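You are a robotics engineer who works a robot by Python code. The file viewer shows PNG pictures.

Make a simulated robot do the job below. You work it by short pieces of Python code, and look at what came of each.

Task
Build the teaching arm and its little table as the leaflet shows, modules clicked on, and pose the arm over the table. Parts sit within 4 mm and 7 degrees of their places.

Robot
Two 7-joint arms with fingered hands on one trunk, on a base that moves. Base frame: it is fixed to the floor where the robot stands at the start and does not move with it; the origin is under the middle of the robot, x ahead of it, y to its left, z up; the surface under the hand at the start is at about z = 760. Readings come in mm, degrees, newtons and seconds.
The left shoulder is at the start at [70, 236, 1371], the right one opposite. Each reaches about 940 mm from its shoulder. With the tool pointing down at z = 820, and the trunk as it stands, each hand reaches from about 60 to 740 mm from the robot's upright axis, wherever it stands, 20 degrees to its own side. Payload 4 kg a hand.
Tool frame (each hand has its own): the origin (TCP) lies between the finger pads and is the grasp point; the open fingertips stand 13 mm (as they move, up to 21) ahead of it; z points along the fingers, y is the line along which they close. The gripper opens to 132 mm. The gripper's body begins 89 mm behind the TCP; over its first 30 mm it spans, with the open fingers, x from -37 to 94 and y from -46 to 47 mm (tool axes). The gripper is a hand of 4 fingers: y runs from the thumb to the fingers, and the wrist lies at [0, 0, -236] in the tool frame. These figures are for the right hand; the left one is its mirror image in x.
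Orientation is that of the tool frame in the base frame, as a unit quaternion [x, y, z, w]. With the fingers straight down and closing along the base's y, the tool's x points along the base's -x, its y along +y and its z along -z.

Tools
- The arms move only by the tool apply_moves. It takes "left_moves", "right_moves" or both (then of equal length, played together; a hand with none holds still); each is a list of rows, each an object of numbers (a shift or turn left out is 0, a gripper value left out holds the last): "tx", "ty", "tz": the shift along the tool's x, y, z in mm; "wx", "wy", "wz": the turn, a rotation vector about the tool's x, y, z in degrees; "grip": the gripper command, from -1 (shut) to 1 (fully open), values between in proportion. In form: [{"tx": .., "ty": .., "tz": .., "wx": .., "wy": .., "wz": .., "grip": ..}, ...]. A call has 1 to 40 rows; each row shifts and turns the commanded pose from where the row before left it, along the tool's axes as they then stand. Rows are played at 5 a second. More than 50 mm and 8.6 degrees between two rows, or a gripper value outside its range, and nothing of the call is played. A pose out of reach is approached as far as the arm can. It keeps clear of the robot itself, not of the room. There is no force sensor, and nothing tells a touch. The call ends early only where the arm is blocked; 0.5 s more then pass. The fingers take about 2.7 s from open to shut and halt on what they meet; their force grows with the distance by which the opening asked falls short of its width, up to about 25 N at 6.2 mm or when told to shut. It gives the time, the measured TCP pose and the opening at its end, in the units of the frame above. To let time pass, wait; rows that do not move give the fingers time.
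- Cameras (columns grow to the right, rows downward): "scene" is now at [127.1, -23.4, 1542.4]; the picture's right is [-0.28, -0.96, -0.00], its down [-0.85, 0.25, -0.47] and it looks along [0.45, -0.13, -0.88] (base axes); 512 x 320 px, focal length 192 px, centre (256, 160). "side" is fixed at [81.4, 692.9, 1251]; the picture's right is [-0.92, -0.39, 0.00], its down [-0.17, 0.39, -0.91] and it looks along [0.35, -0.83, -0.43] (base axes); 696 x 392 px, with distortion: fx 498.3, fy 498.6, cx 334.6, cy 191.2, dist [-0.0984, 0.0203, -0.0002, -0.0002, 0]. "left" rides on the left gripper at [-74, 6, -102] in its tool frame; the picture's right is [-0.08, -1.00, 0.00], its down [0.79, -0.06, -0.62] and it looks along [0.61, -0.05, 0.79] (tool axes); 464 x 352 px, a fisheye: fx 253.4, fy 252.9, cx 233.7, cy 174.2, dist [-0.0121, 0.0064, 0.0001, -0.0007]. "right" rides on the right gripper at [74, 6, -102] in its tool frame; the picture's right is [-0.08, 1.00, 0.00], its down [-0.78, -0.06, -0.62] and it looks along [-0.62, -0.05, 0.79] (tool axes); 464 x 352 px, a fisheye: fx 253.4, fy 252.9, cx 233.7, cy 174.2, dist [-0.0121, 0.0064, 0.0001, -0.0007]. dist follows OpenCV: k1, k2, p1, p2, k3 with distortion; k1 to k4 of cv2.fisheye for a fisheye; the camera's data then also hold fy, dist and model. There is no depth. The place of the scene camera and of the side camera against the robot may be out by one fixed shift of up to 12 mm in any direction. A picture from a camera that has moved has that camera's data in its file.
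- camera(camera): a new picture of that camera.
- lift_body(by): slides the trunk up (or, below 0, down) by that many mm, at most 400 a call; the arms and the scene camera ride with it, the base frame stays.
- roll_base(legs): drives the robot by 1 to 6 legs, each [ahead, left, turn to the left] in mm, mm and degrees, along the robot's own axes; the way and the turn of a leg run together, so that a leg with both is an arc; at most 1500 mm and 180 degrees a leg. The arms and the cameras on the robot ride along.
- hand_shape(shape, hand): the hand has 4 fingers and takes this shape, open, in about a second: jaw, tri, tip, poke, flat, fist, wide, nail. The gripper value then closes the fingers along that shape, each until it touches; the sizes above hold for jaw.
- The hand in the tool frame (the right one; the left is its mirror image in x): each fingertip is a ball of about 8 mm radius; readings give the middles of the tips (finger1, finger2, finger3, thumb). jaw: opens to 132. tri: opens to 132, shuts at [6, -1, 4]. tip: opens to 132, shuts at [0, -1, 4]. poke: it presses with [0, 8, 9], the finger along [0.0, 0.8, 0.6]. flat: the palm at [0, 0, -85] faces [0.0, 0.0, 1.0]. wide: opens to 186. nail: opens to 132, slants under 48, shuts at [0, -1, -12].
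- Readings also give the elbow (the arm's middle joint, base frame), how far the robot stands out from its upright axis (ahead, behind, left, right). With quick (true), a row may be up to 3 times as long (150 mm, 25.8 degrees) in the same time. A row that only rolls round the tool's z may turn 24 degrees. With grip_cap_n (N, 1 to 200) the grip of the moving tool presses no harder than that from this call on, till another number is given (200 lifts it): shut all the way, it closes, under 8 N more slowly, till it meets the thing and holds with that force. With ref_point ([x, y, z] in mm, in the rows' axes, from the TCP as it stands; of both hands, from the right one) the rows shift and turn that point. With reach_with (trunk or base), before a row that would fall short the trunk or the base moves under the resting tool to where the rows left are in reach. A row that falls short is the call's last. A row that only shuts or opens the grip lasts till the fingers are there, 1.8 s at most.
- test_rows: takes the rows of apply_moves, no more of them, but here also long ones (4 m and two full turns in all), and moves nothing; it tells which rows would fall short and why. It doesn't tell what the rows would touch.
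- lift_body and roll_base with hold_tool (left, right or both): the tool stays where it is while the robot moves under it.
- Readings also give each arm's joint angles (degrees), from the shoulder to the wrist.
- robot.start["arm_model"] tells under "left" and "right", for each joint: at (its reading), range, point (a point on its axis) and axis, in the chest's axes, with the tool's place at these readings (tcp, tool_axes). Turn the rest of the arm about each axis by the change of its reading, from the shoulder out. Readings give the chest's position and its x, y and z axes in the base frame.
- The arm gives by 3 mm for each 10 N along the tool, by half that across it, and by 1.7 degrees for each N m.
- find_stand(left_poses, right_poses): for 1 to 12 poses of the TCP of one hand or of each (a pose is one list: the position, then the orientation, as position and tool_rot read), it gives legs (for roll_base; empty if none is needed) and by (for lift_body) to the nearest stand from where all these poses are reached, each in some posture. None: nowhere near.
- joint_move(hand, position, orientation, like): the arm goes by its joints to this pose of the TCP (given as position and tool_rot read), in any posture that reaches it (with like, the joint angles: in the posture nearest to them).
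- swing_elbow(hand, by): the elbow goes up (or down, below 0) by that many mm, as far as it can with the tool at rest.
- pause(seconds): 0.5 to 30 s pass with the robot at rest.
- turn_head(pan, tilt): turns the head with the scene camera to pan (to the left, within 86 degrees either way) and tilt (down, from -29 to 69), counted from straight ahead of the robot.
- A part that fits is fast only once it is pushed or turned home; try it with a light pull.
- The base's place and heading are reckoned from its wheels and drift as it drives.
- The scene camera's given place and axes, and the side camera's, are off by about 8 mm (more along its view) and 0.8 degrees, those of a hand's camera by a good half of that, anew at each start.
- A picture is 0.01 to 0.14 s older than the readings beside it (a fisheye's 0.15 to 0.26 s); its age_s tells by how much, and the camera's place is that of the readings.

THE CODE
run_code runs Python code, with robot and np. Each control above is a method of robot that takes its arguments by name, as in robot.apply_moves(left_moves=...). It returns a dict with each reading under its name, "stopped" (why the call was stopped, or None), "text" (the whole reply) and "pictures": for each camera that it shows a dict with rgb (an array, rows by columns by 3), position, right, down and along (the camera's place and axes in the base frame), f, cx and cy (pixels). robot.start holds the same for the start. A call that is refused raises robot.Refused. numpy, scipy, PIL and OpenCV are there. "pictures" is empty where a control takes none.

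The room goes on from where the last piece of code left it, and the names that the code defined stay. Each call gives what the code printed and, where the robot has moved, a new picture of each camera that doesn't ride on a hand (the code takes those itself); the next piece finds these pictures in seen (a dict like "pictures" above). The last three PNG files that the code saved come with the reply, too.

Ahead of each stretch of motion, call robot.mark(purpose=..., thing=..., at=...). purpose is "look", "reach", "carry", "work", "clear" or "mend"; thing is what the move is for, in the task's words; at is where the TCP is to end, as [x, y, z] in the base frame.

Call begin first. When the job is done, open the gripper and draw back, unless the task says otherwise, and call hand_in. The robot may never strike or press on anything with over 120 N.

Request:
begin()

```text
The code runs in /workdir/runs/start0.
time: 0.0
left_position: [485.3, 6.6, 1072.1]
left_tool_rot: [0.0, 1.0, 0.001, -0.001]
left_gripper_width: 132.1
left_shape: jaw
left_fingertips: [[-23.2, 74.4, 4.3], [-0.6, 73.9, 5.3], [22.7, 74.5, 4.8], [-0.1, -75.9, 4.5]]
left_joint angles: [108.4, 10.7, -110.2, 100.5, -70.4, 14.7, -90.9]
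left_elbow: [402.7, 269.7, 1470.3]
right_position: [428.5, -374.2, 1039.5]
right_tool_rot: [0.0, 1.0, 0.0, -0.001]
right_gripper_width: 131.8
right_shape: jaw
right_fingertips: [[23.1, 74.2, 4.8], [0.4, 74.1, 4.6], [-22.5, 73.8, 5.6], [0.6, -75.1, 3.2]]
right_joint angles: [-40.0, 126.8, 18.6, 121.2, -53.0, 10.1, 53.4]
right_elbow: [232.1, -510.2, 1517.2]
trunk travel left (down, up): [-850.0, 90.0]
robot x, y, heading: [-0.5, -0.7, -0.0]
stands out: [586.0, 288.0, 333.0, 595.0]
chest position: [4.2, -2.6, 1371.0]
chest axes: [[1.0, 0.0, -0.0035], [0.0, 1.0, 0.0014], [0.0035, -0.0014, 1.0]]
head pan, tilt: [-16.5, 62.0]
at 0 s; pictures: scene, side
```

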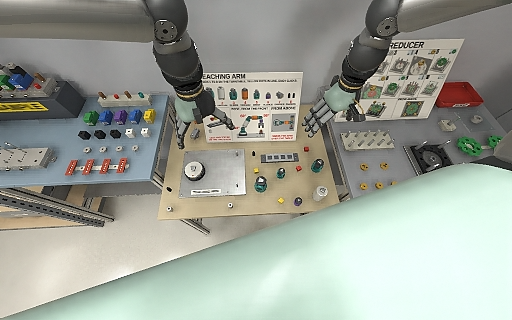

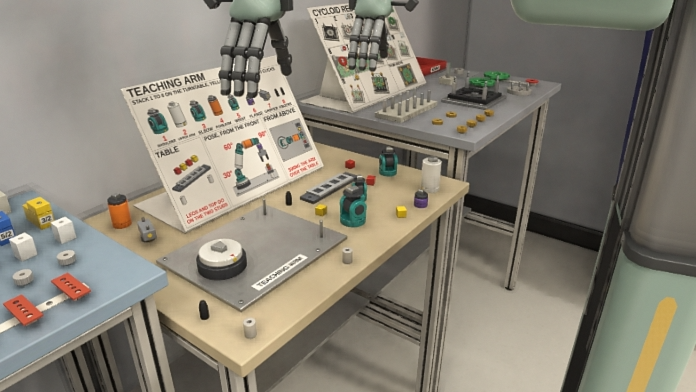

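```python
from PIL import Image
import cv2, json
print(robot.start.keys())
P={}
for c in ['scene','side','left','right']:
    r=robot.camera(camera=c)
    p=r['pictures'][c]; P[c]=p
    print(c,{k:v for k,v in p.items() if k!='rgb'})
def save(rgb,name,s=2,box=None):
    im=Image.fromarray(np.asarray(rgb).astype(np.uint8))
    if box: im=im.crop(box)
    im=im.resize((int(im.width*s),int(im.height*s)),Image.BICUBIC); im.save(name)
save(P['left']['rgb'],'l.png',3)
save(P['right']['rgb'],'r.png',3)
save(P['side']['rgb'],'s.png',4,(80,40,480,360))
print(robot.start['arm_model'])
```

```text
dict_keys(['stopped', 'text', 'time', 'left_position', 'left_tool_rot', 'left_gripper_width', 'left_shape', 'left_fingertips', 'left_joint angles', 'left_elbow', 'right_position', 'right_tool_rot', 'right_gripper_width', 'right_shape', 'right_fingertips', 'right_joint angles', 'right_elbow', 'trunk travel left (down, up)', 'robot x, y, heading', 'stands out', 'chest position', 'chest axes', 'head pan, tilt', 'pictures', 'arm_model'])
scene {'position': array([ 127.1,  -23.4, 1542.4]), 'right': array([-2.836e-01, -9.589e-01, -4.000e-04]), 'down': array([-0.8484,  0.2511, -0.466 ]), 'along': array([ 0.447 , -0.1319, -0.8848]), 'f': 192.0, 'cx': 256.0, 'cy': 160.0, 'age_s': 0.041}
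side {'position': array([  81.4,  692.9, 1251. ]), 'right': array([-0.9206, -0.3906,  0.    ]), 'down': array([-0.1661,  0.3914, -0.9051]), 'along': array([ 0.3535, -0.8332, -0.4252]), 'f': 498.3, 'cx': 334.6, 'cy': 191.2, 'fy': 498.6, 'dist': array([-0.0984,  0.0203, -0.0002, -0.0002,  0.    ]), 'model': 'radial', 'age_s': 0.05}
left {'position': array([ 559.9,   12.9, 1174.8]), 'right': array([ 0.0781, -0.997 , -0.0018]), 'down': array([-0.784 , -0.0626,  0.6176]), 'along': array([-0.6158, -0.0467, -0.7865]), 'f': 253.4, 'cx': 233.7, 'cy': 174.2, 'fy': 252.9, 'dist': array([-0.0121,  0.0064,  0.0001, -0.0007]), 'model': 'fisheye', 'age_s': 0.198}
right {'position': array([ 355.4, -369.1, 1142.8]), 'right': array([7.860e-02, 9.969e-01, 5.000e-04]), 'down': array([ 0.7852, -0.0622,  0.6162]), 'along': array([ 0.6143, -0.0481, -0.7876]), 'f': 253.4, 'cx': 233.7, 'cy': 174.2, 'fy': 252.9, 'dist': array([-0.0121,  0.0064,  0.0001, -0.0007]), 'model': 'fisheye', 'age_s': 0.241}
{'left': {'at': [108.41, 10.75, -110.19, 100.49, -70.39, 14.67, -90.91], 'range': [[-66.0, 170.0], [-23.0, 147.0], [-147.0, 147.0], [2.0, 144.0], [-84.0, 84.0], [-115.0, 115.0], [-172.0, 172.0]], 'point': [[65.3, 164.2, 0.3], [65.3, 237.4, 0.2], [162.3, 256.9, 32.8], [397.3, 273.4, 100.5], [456.2, 10.2, 18.3], [476.5, 10.4, -57.5], [476.8, 10.3, -112.5]], 'axis': [[0.0, -1.0, 0.0014], [-0.319, 0.0013, 0.9477], [-0.9311, -0.1869, -0.3132], [0.2384, 0.3378, -0.9105], [-0.9658, -0.0159, -0.2588], [-0.016, 0.9999, -0.0017], [-0.0058, 0.0016, 1.0]], 'slides': [False, False, False, False, False, False, False], 'tcp': [477.9, 10.0, -293.9], 'tool_axes': [[-1.0, -0.0001, -0.0058], [-0.0001, 1.0, -0.0016], [0.0058, -0.0016, -1.0]]}, 'right': {'at': [-40.03, 126.78, 18.56, 121.16, -52.96, 10.11, 53.42], 'range':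 [[-66.0, 170.0], [-23.0, 147.0], [-147.0, 147.0], [2.0, 144.0], [-84.0, 84.0], [-115.0, 115.0], [-172.0, 172.0]], 'point': [[65.2, -160.3, 0.7], [65.2, -233.6, 0.8], [105.2, -317.0, 48.9], [226.4, -505.6, 148.0], [409.3, -362.5, -11.8], [420.8, -370.8, -89.0], [421.2, -370.9, -144.0]], 'axis': [[0.0, -1.0, 0.0014], [-0.7679, 0.0009, 0.6405], [0.3835, -0.8003, 0.4609], [0.2419, 0.5687, 0.7862], [0.7894, -0.5865, 0.1814], [0.5961, 0.8029, 0.002], [0.0059, -0.0019, -1.0]], 'slides': [False, False, False, False, False, False, False], 'tcp': [422.2, -371.3, -325.3], 'tool_axes': [[-1.0, 0.0003, -0.0059], [0.0003, 1.0, -0.0019], [0.0059, -0.0019, -1.0]]}}
at 0 s; pictures: l.png, r.png, s.png
```

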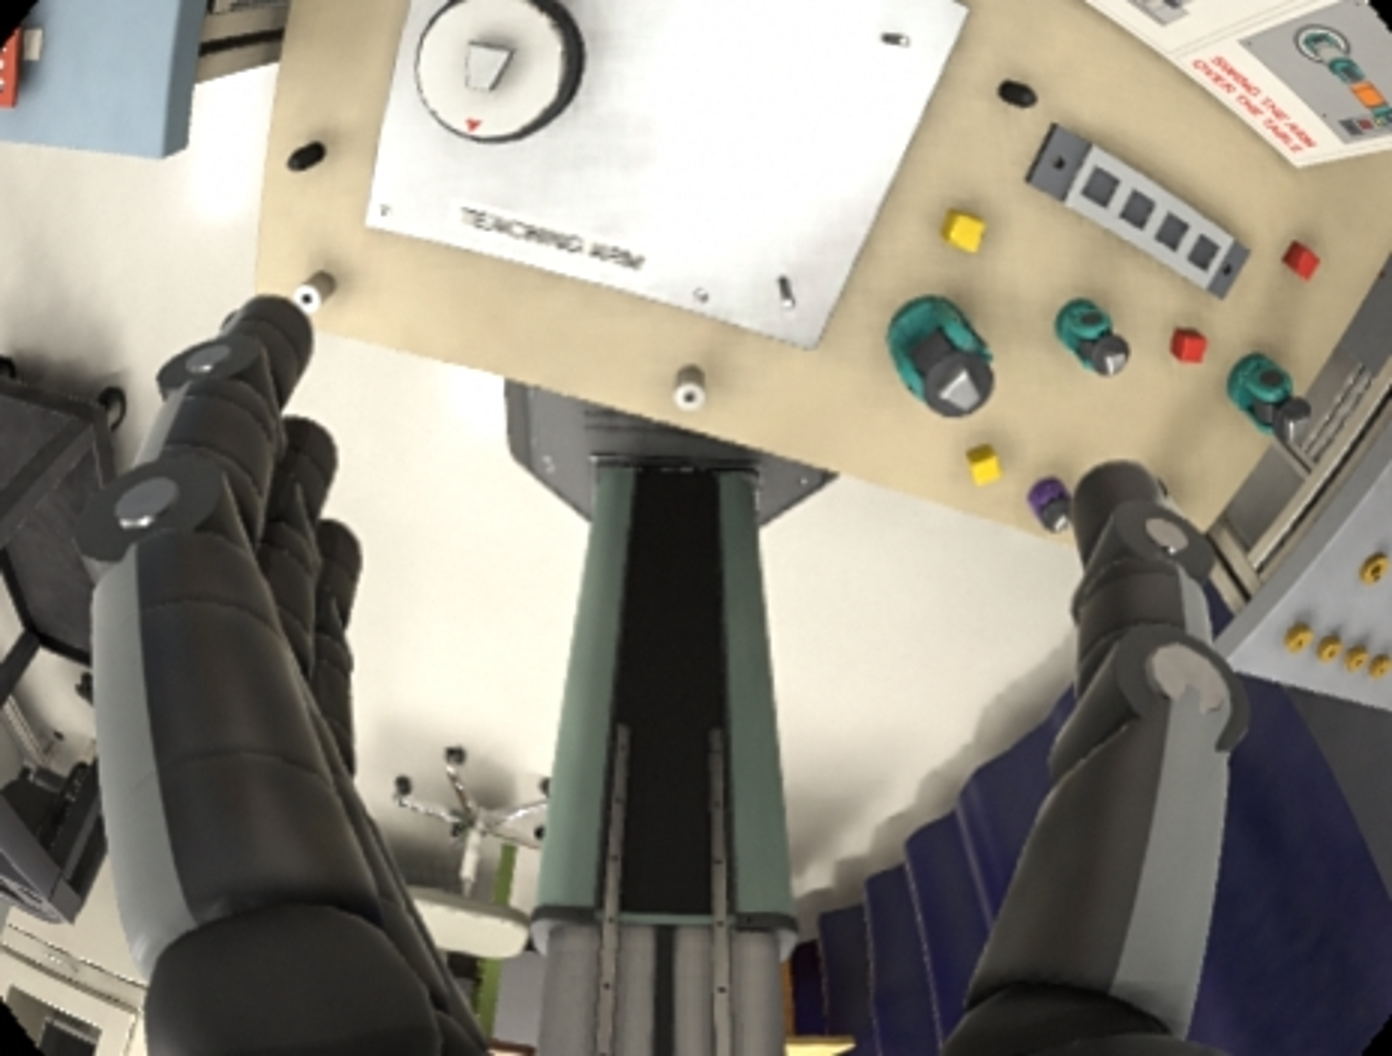

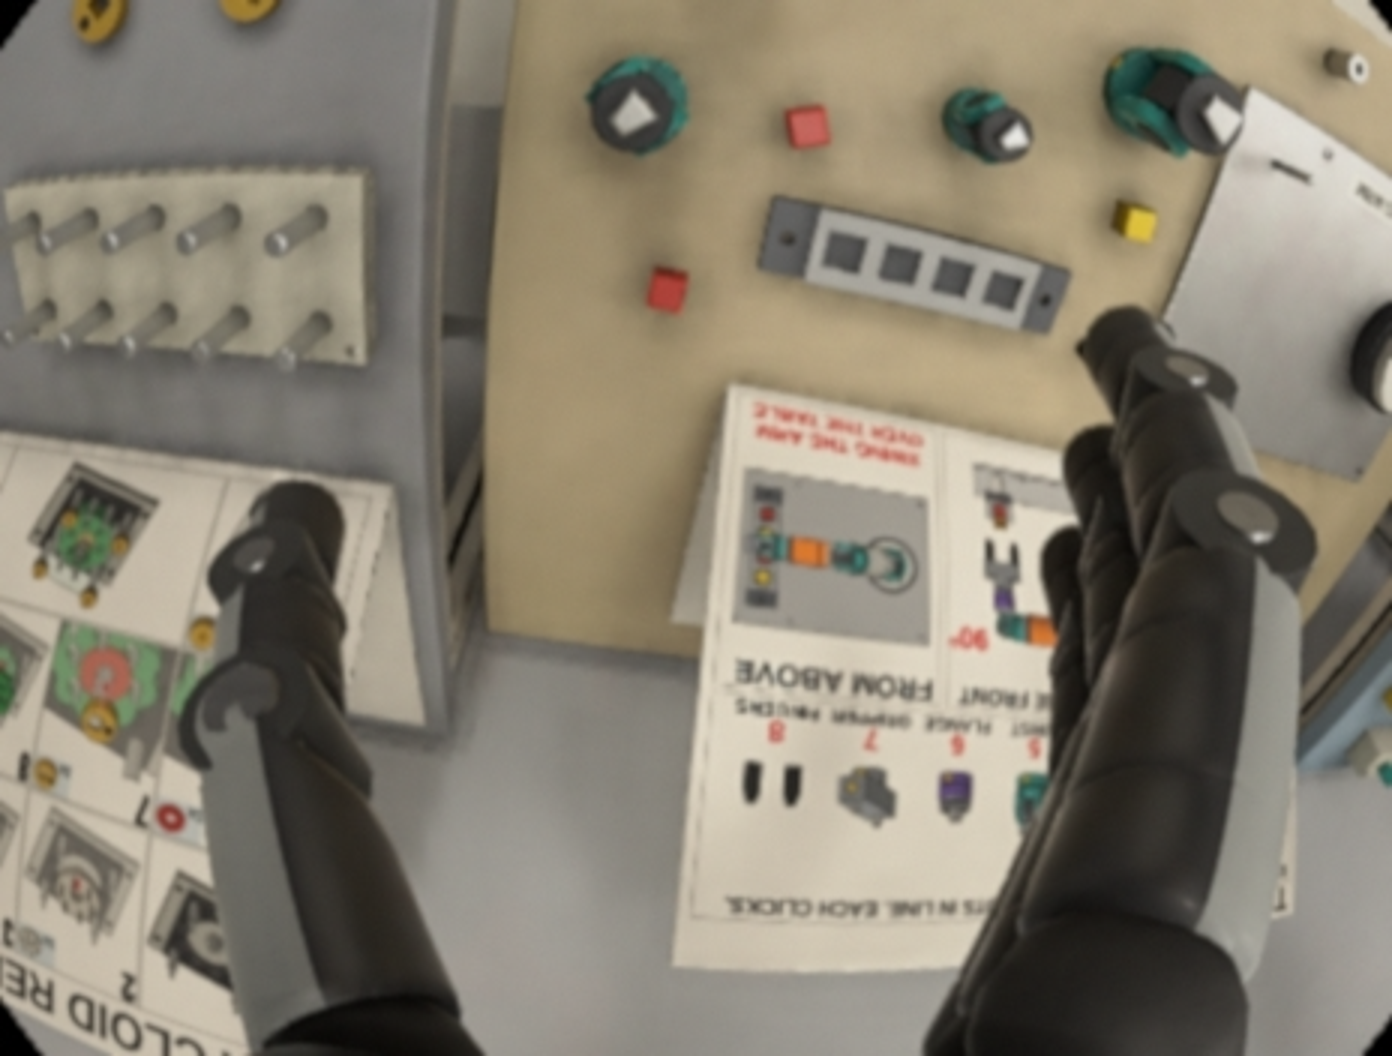

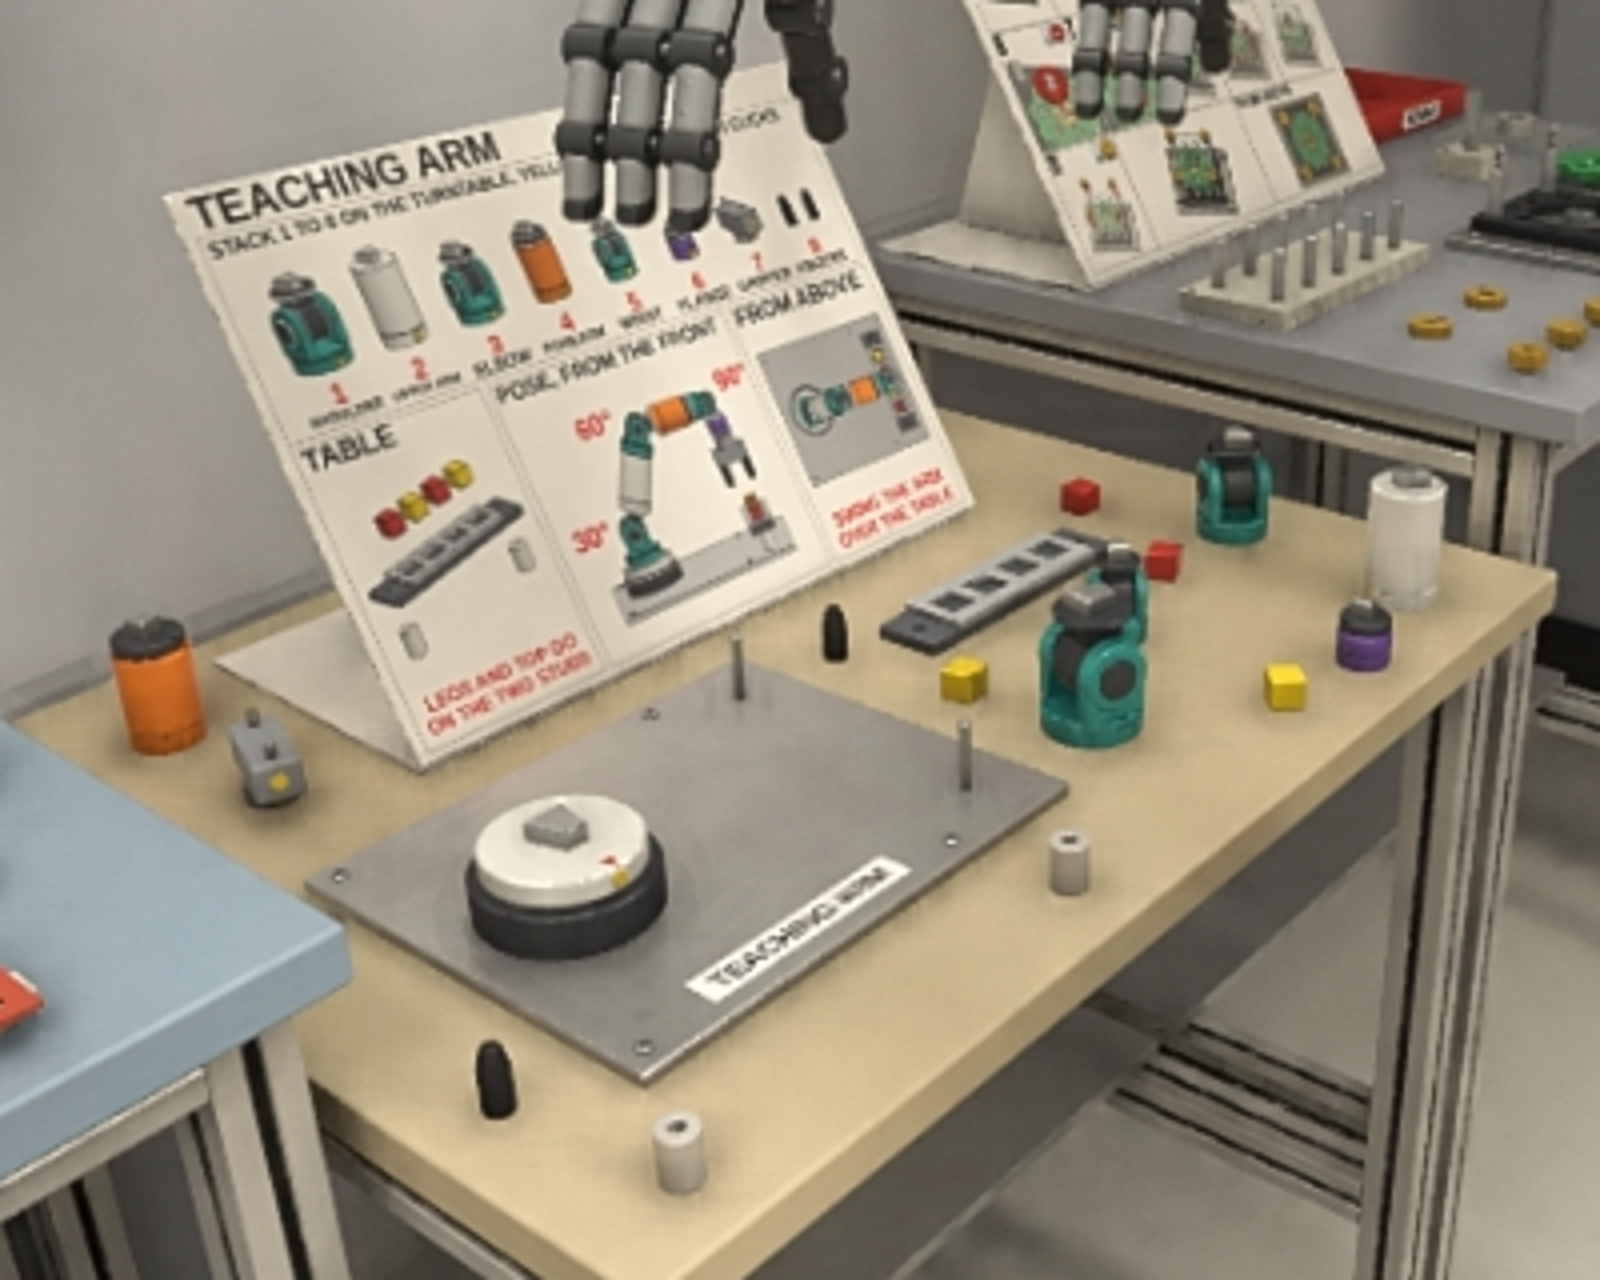

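```python
from scipy.spatial.transform import Rotation as Rot
def snap(c,n=1):
    ps=[robot.camera(camera=c)['pictures'][c] for i in range(n)]
    p=dict(ps[-1]); p['rgb']=np.mean([q['rgb'].astype(float) for q in ps],0); p['name']=c
    return p
def camR(p):
    R=np.array([p['right'],p['down'],p['along']],float).T
    u,s,vt=np.linalg.svd(R); return u@vt
def proj(p,X):
    X=np.atleast_2d(np.array(X,float)); Xc=(X-p['position'])@camR(p)
    fx=p['f']; fy=p.get('fy',fx); m=p.get('model')
    if m=='fisheye':
        r=np.hypot(Xc[:,0],Xc[:,1]); th=np.arctan2(r,Xc[:,2]); k=p['dist']
        td=th*(1+k[0]*th**2+k[1]*th**4+k[2]*th**6+k[3]*th**8)
        s=td/np.maximum(r,1e-9); x=Xc[:,0]*s; y=Xc[:,1]*s
    else:
        x=Xc[:,0]/Xc[:,2]; y=Xc[:,1]/Xc[:,2]
        if m=='radial':
            k1,k2,p1,p2,k3=p['dist']; r2=x*x+y*y; d=1+k1*r2+k2*r2**2+k3*r2**3
            x,y=x*d+2*p1*x*y+p2*(r2+2*x*x), y*d+p1*(r2+2*y*y)+2*p2*x*y
    return np.stack([fx*x+p['cx'],fy*y+p['cy']],1)
def ray(p,uv):
    fx=p['f']; fy=p.get('fy',fx); m=p.get('model')
    x=(uv[0]-p['cx'])/fx; y=(uv[1]-p['cy'])/fy
    if m=='fisheye':
        td=np.hypot(x,y); th=td; k=p['dist']
        for i in range(20): th=td/(1+k[0]*th**2+k[1]*th**4+k[2]*th**6+k[3]*th**8)
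        d=np.array([x/max(td,1e-9)*np.sin(th),y/max(td,1e-9)*np.sin(th),np.cos(th)])
    elif m=='radial':
        k1,k2,p1,p2,k3=p['dist']; a,b=x,y
        for i in range(30):
            r2=a*a+b*b; dd=1+k1*r2+k2*r2**2+k3*r2**3
            a,b=(x-2*p1*a*b-p2*(r2+2*a*a))/dd,(y-p1*(r2+2*b*b)-2*p2*a*b)/dd
        d=np.array([a,b,1.])
    else: d=np.array([x,y,1.])
    d=camR(p)@d; return d/np.linalg.norm(d)
def onz(p,uv,z):
    d=ray(p,uv); t=(z-p['position'][2])/d[2]; return p['position']+t*d
def tri(obs):
    A=np.zeros((3,3)); b=np.zeros(3)
    for p,uv in obs:
        d=ray(p,uv); M=np.eye(3)-np.outer(d,d); A+=M; b+=M@p['position']
    X=np.linalg.solve(A,b)
    return X,[np.round(proj(p,X)[0]-uv,1) for p,uv in obs]
np.set_printoptions(precision=2,suppress=True,linewidth=150)
S0={c:snap(c,6) for c in ['scene','side','left','right']}
save(S0['side']['rgb'],'a.png',7,(115,50,330,240))
save(S0['scene']['rgb'],'b.png',7,(150,60,350,230))
im=np.rot90(S0['right']['rgb'],2)
save(im,'c.png',6,(20,20,250,240))
```

```text
at 0 s; pictures: a.png, b.png, c.png
```

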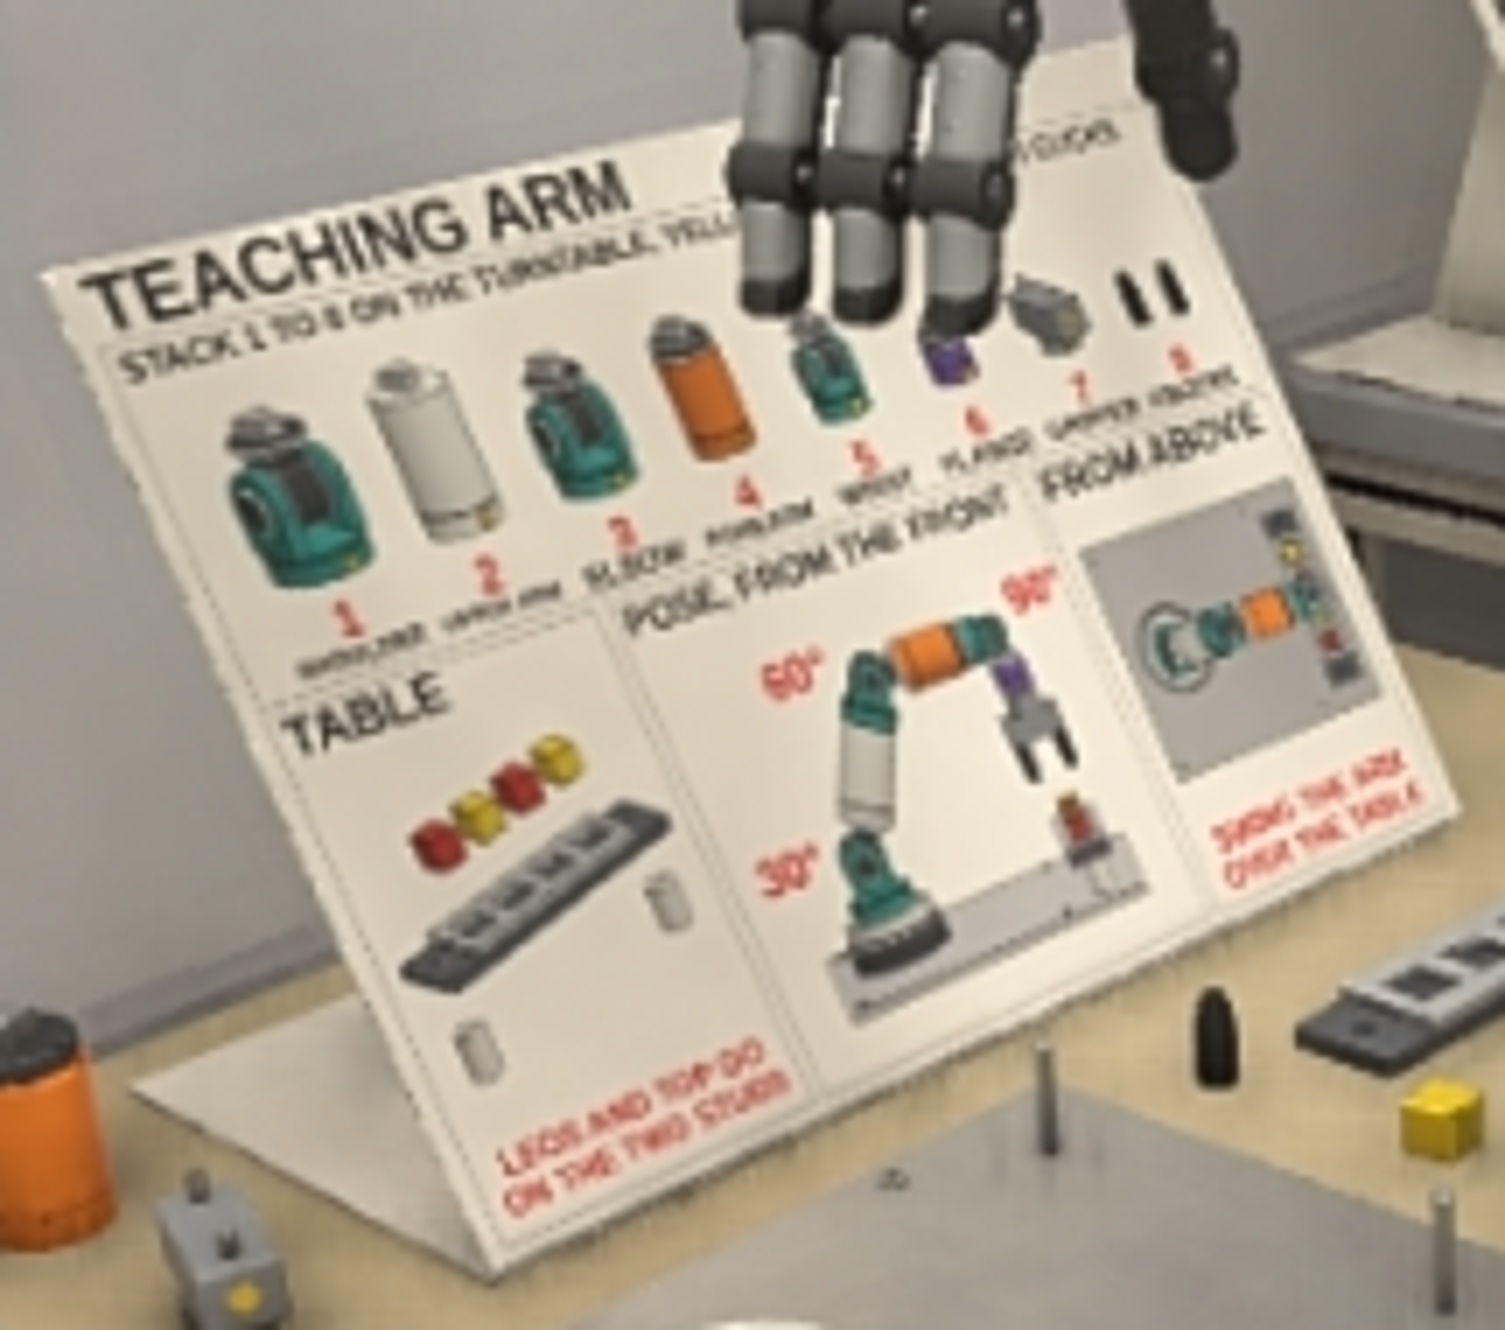

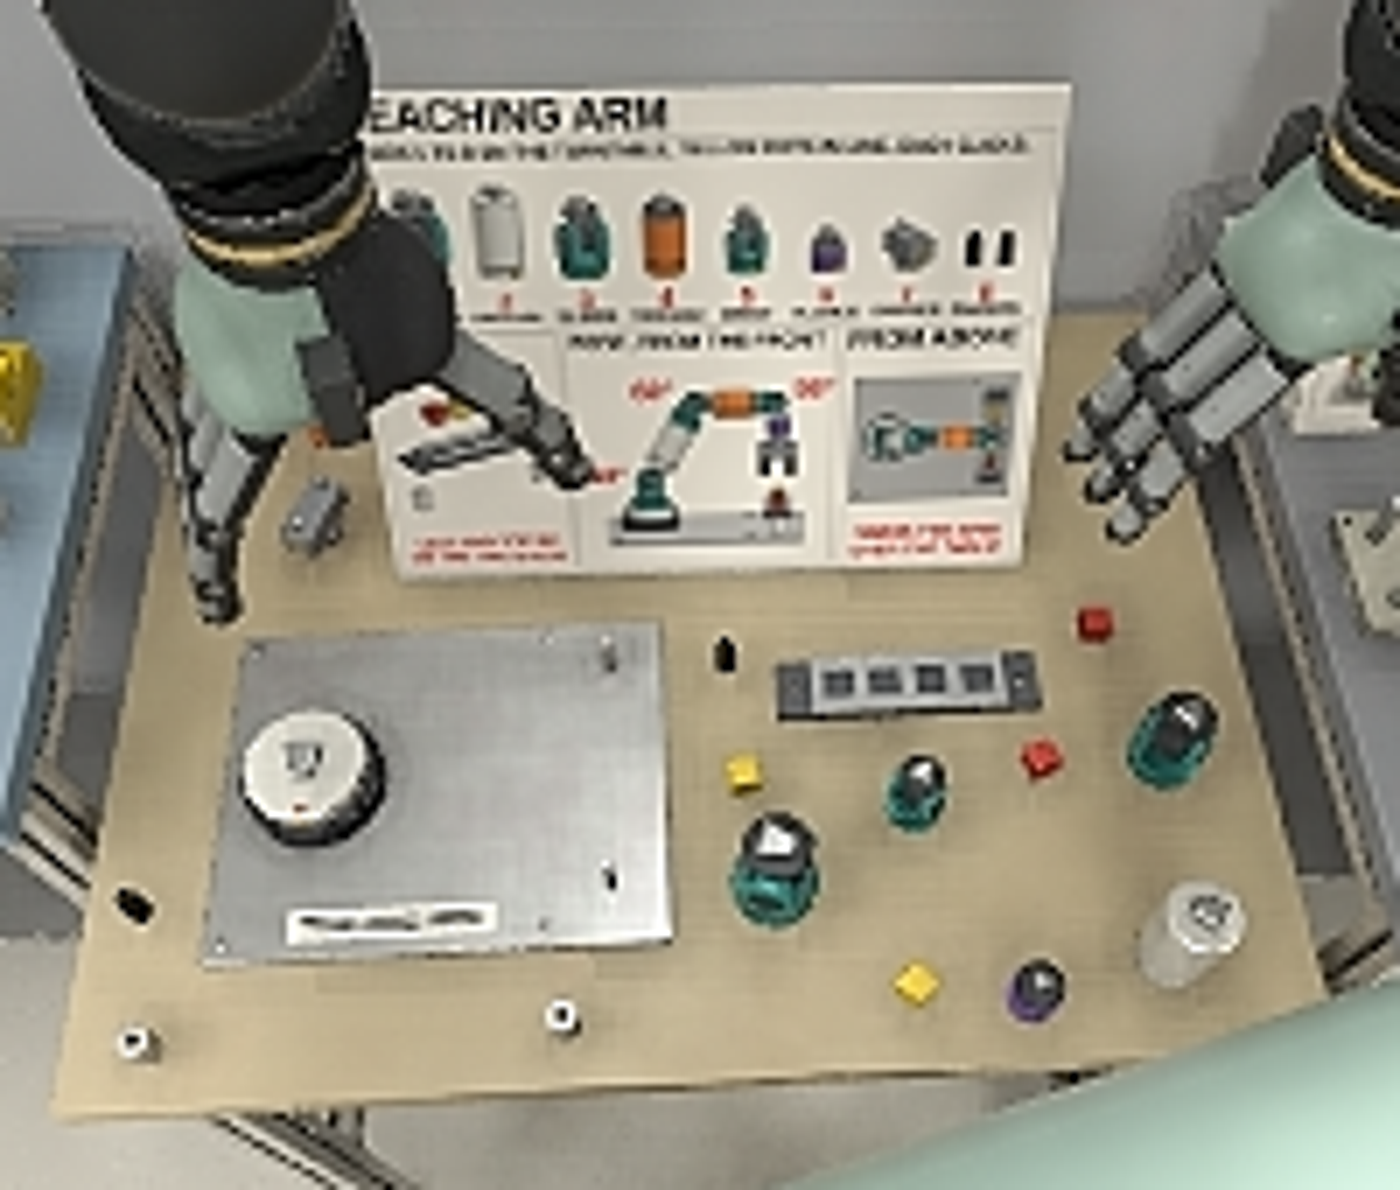

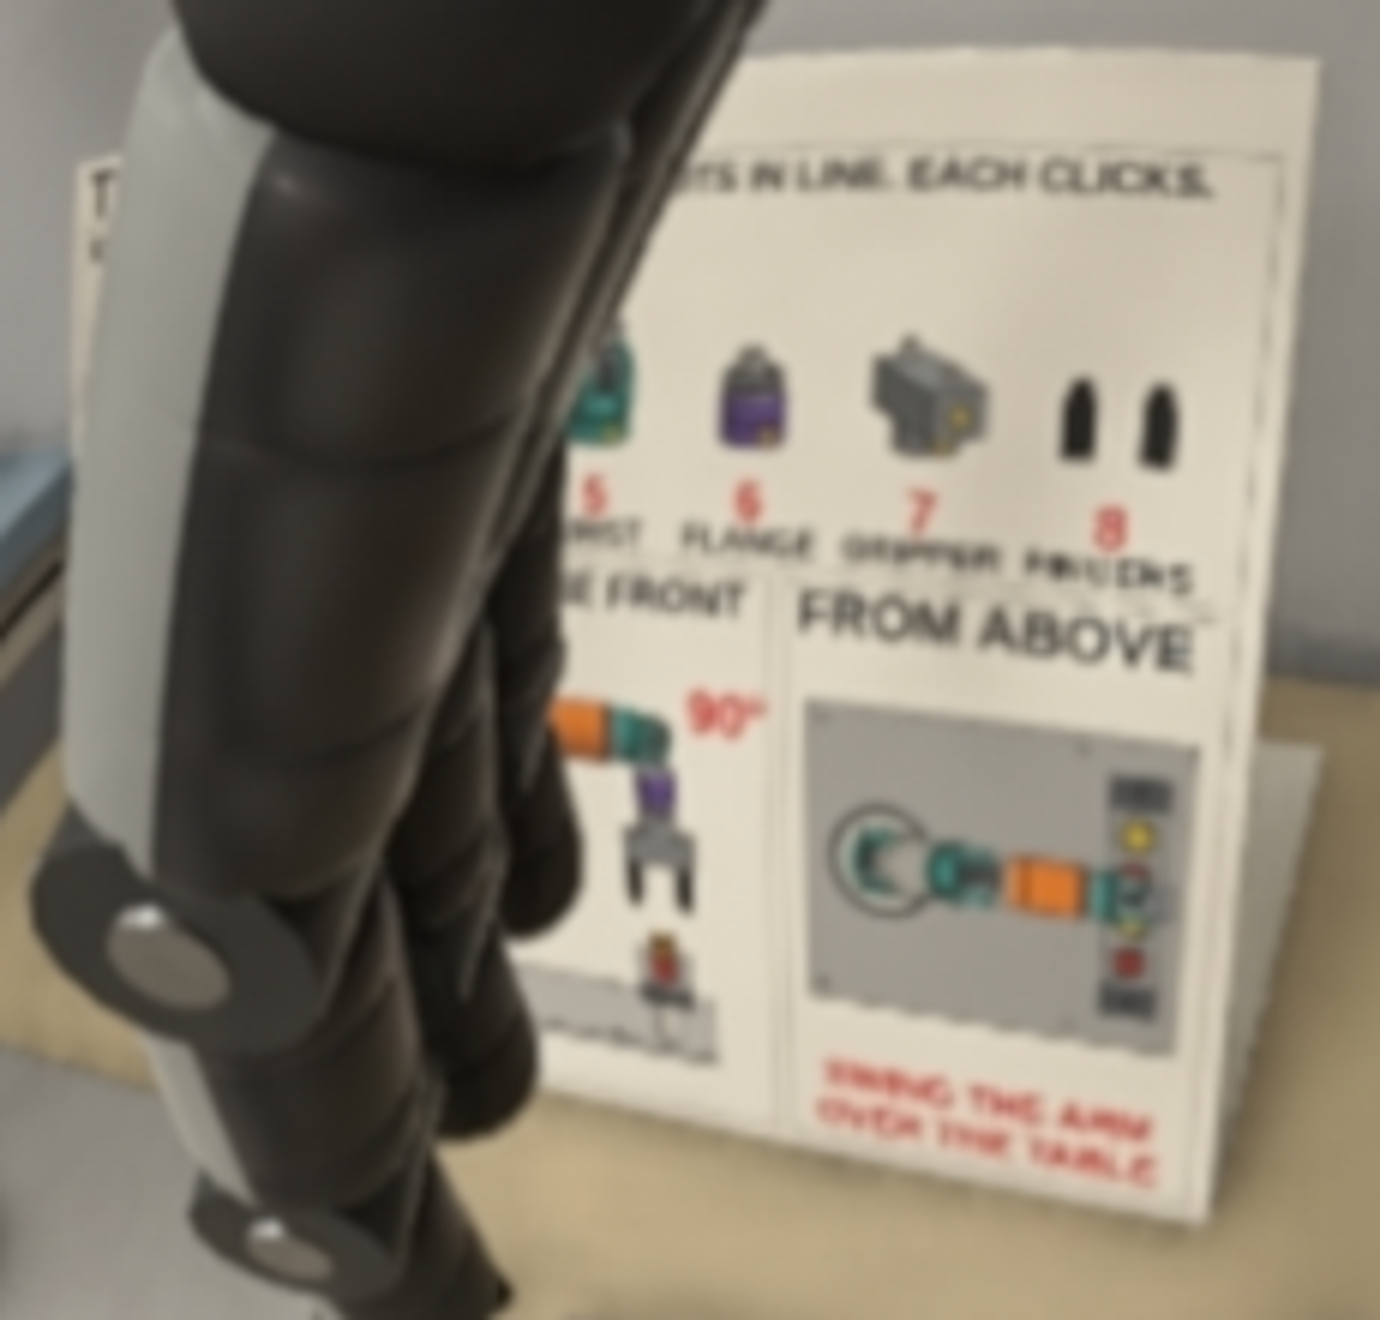

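```python
from PIL import ImageDraw
def zoom(p,box,s,name,step=10,marks=None,gain=1.0,gamma=1.0,lines=None):
    x0,y0,x1,y1=[int(v) for v in box]
    a=np.clip((np.asarray(p['rgb'],float)/255)**gamma*255*gain,0,255).astype(np.uint8)
    im=Image.fromarray(a).crop((x0,y0,x1,y1)); im=im.resize((im.width*s,im.height*s),Image.BICUBIC)
    d=ImageDraw.Draw(im)
    T=lambda u,v:((u-x0+.5)*s,(v-y0+.5)*s)
    if step:
        for x in range((x0//step+1)*step,x1,step):
            X=T(x,0)[0]; d.line([(X,0),(X,8)],fill=(255,0,255)); d.text((X+2,8),str(x),fill=(255,0,255))
        for y in range((y0//step+1)*step,y1,step):
            Y=T(0,y)[1]; d.line([(0,Y),(8,Y)],fill=(255,0,255)); d.text((10,Y-5),str(y),fill=(255,0,255))
    if marks is not None:
        for u,v in marks:
            X,Y=T(u,v); d.ellipse([X-2,Y-2,X+2,Y+2],outline=(255,0,0))
    if lines is not None:
        for L in lines:
            d.line([T(u,v) for u,v in L],fill=(255,0,0),width=1)
    if name: im.save(name)
    return im
def ortho(p,z,xr,yr,s,name=None,step=20,gamma=1.0,gain=1.0):
    xs=np.arange(xr[1],xr[0],-1/s); ys=np.arange(yr[1],yr[0],-1/s)
    X,Y=np.meshgrid(xs,ys,indexing='ij')
    uv=proj(p,np.stack([X.ravel(),Y.ravel(),np.full(X.size,z)],1)).astype(np.float32)
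    a=cv2.remap(np.asarray(p['rgb'],np.float32),uv[:,0].reshape(X.shape),uv[:,1].reshape(X.shape),cv2.INTER_CUBIC)
    a=np.clip((np.clip(a,0,255)/255)**gamma*255*gain,0,255)
    im=Image.fromarray(a.astype(np.uint8)); d=ImageDraw.Draw(im)
    for x in np.arange(np.ceil(xr[0]/step)*step,xr[1],step):
        r=(xr[1]-x)*s; d.line([(0,r),(8,r)],fill=(255,0,255)); d.text((10,r-5),'%d'%x,fill=(255,0,255))
    for y in np.arange(np.ceil(yr[0]/step)*step,yr[1],step):
        c=(yr[1]-y)*s; d.line([(c,0),(c,8)],fill=(255,0,255)); d.text((c+2,10),'%d'%y,fill=(255,0,255))
    if name: im.save(name)
    return im
ortho(S0['left'],760,(150,750),(-500,300),2,'a.png',step=50)
ortho(S0['right'],760,(150,750),(-500,300),2,'b.png',step=50)
ortho(S0['scene'],760,(150,750),(-500,300),2,'c.png',step=50)
```

```text
at 0 s; pictures: a.png, b.png, c.png
```

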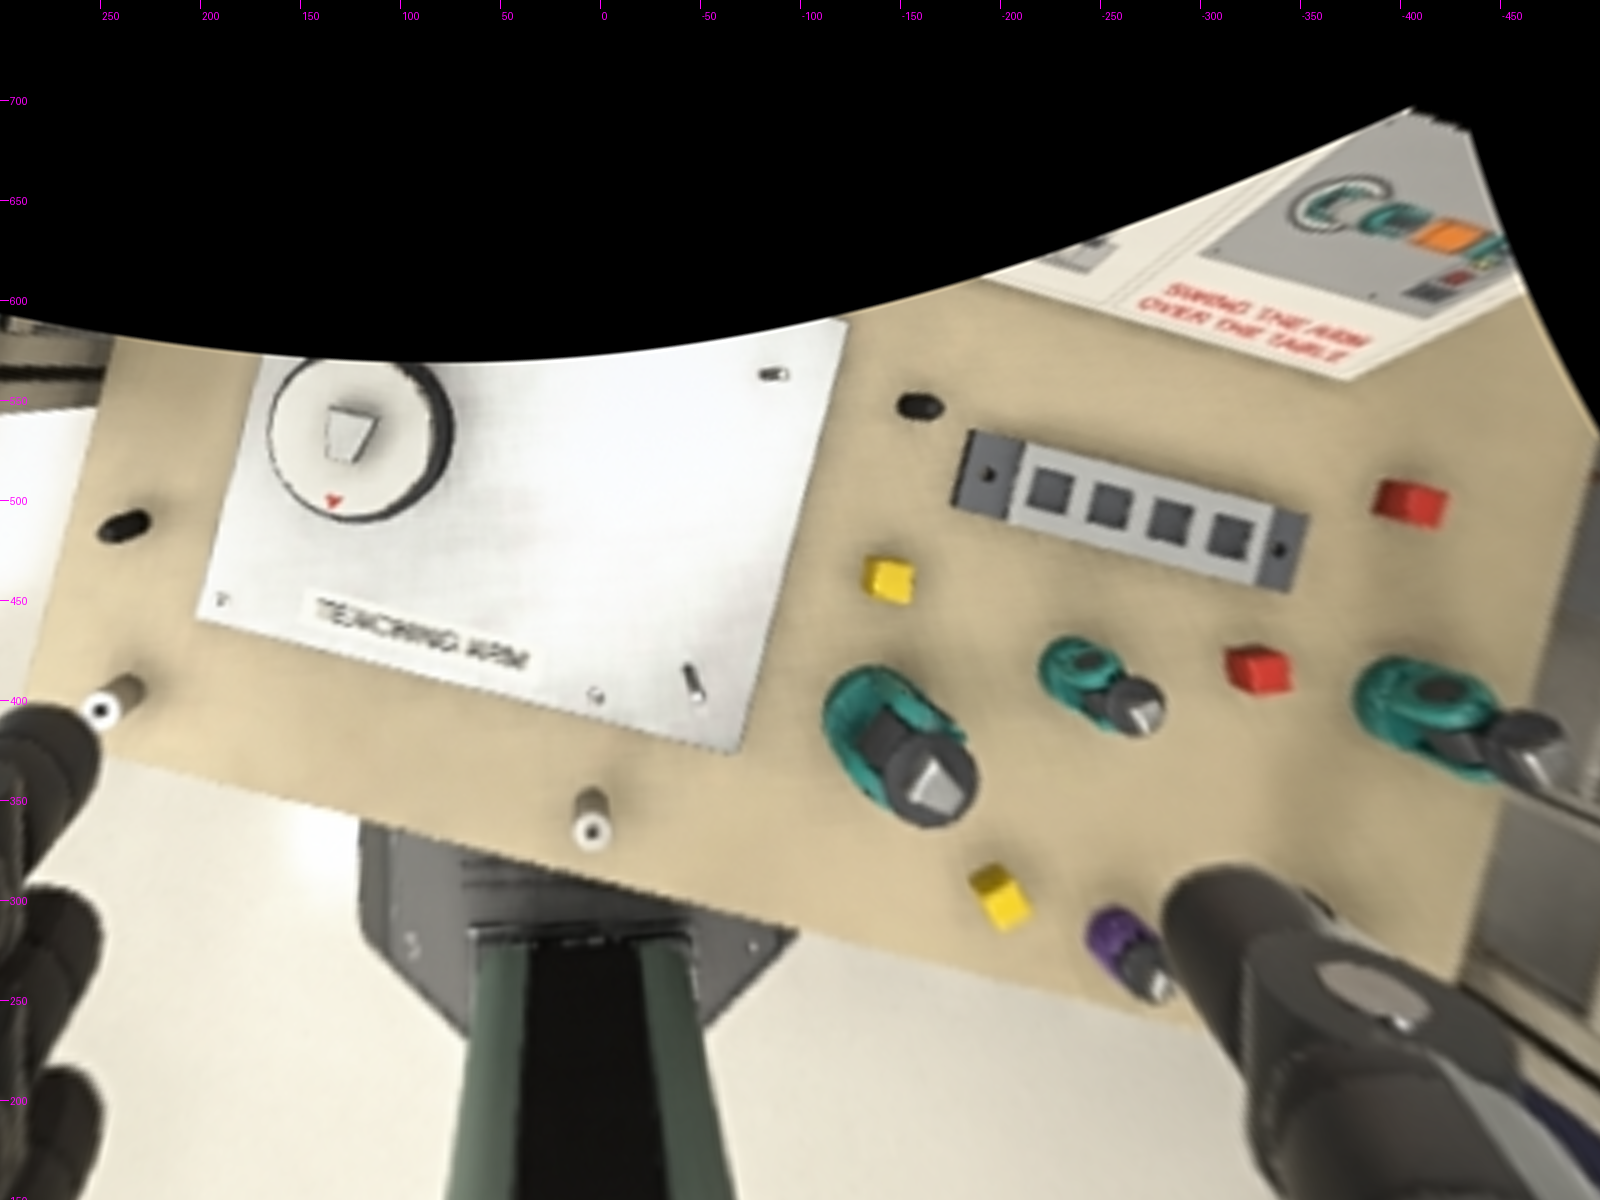

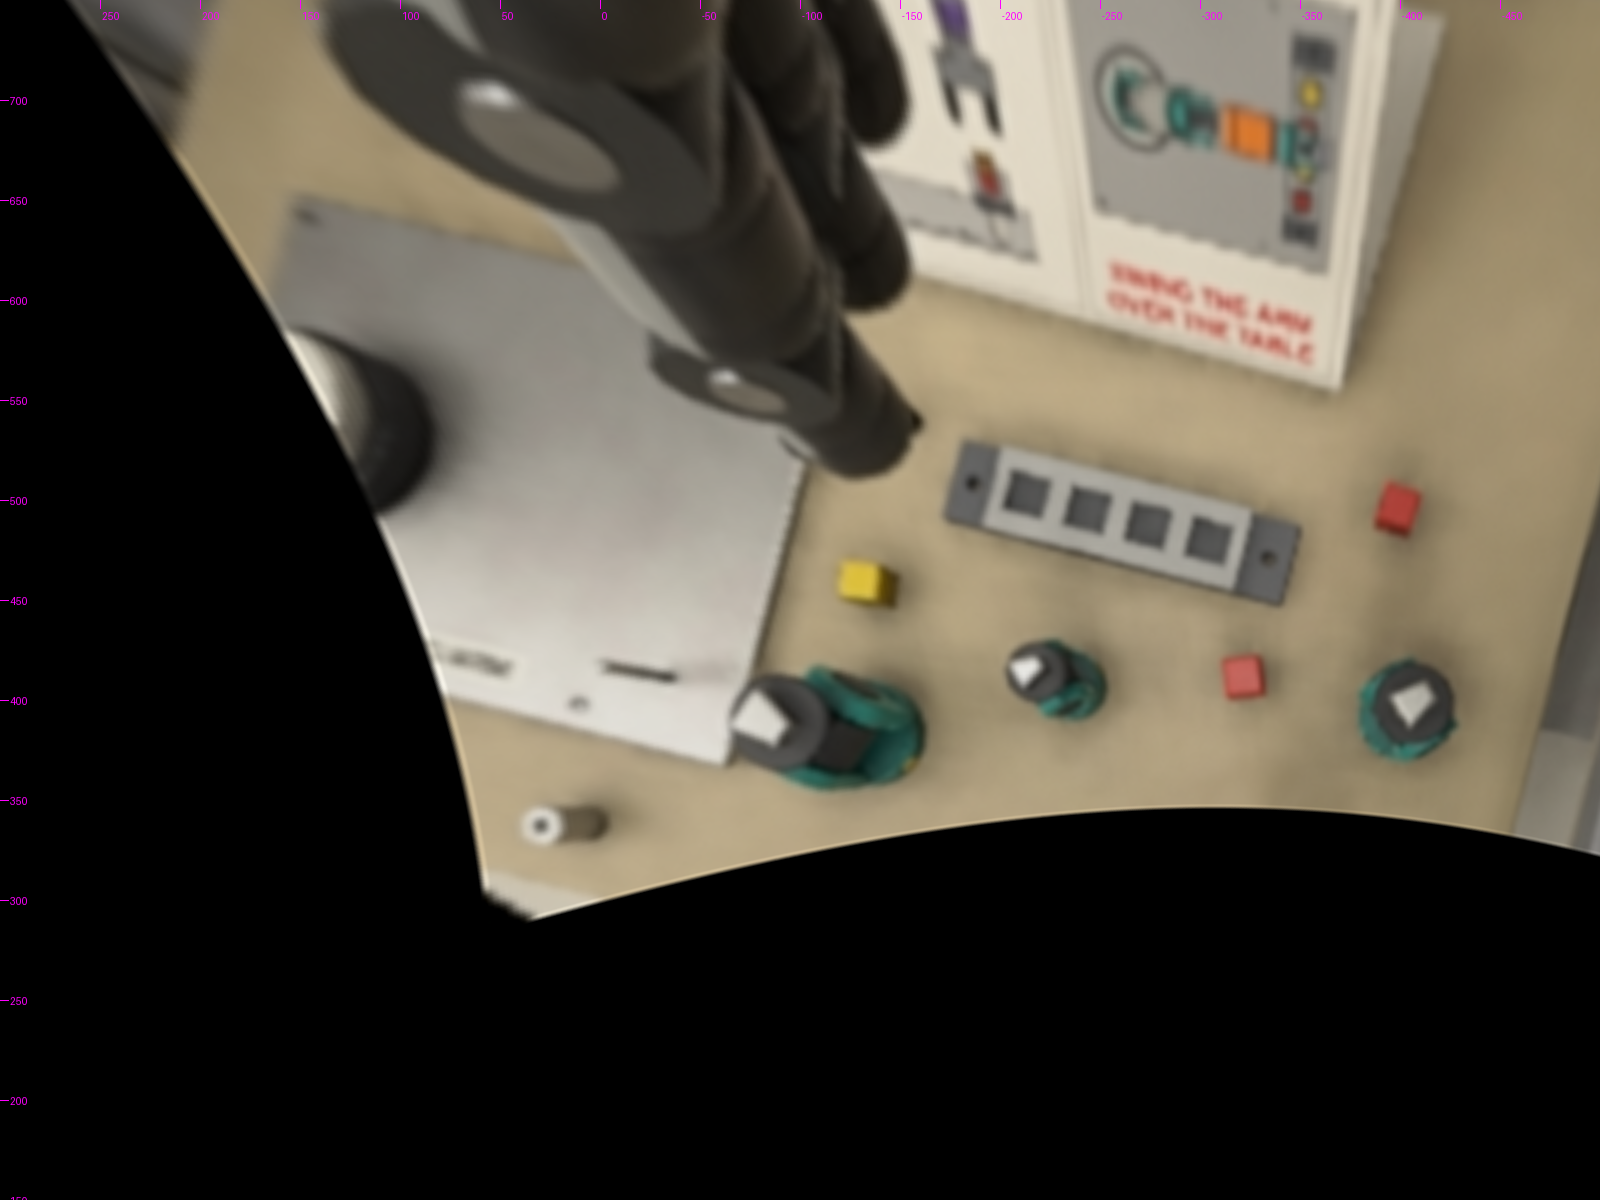

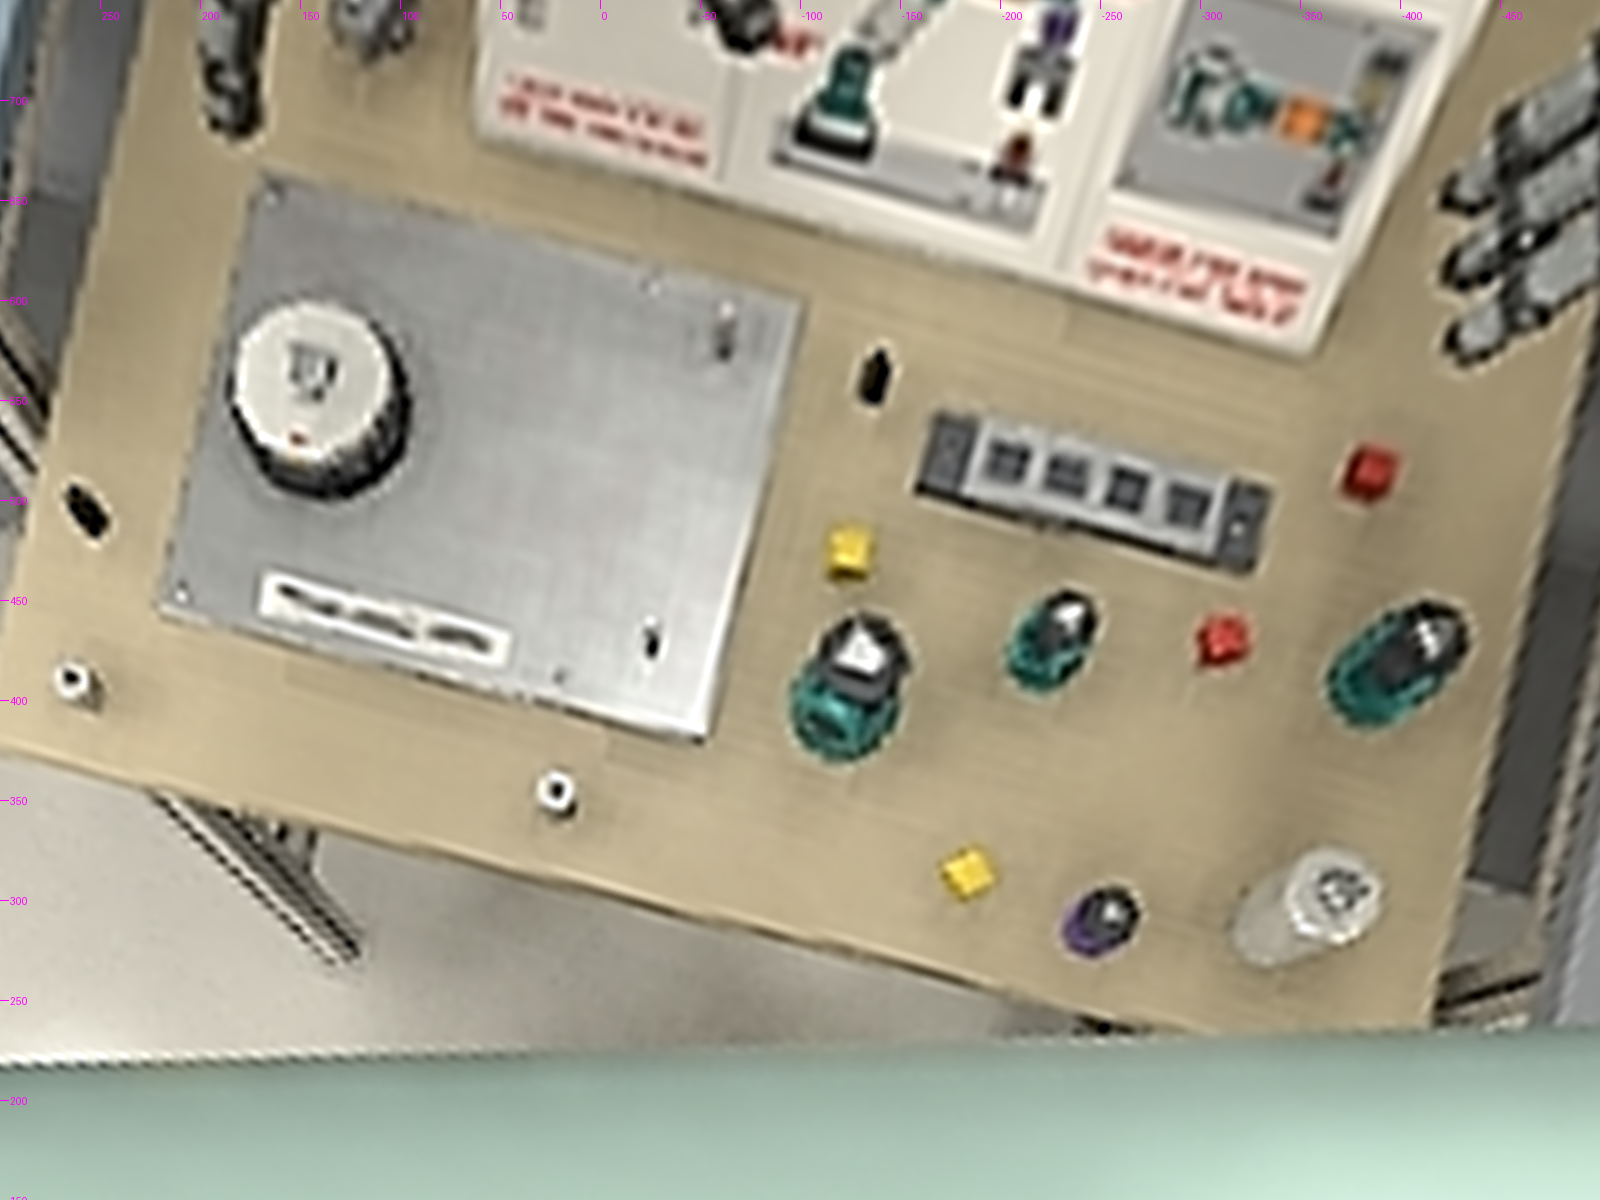

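```python
zoom(S0['side'],(150,190,370,345),7,'a.png')
zoom(S0['side'],(270,135,460,245),8,'b.png')
zoom(S0['side'],(90,180,190,255),12,'c.png')
```

```text
at 0 s; pictures: a.png, b.png, c.png
```

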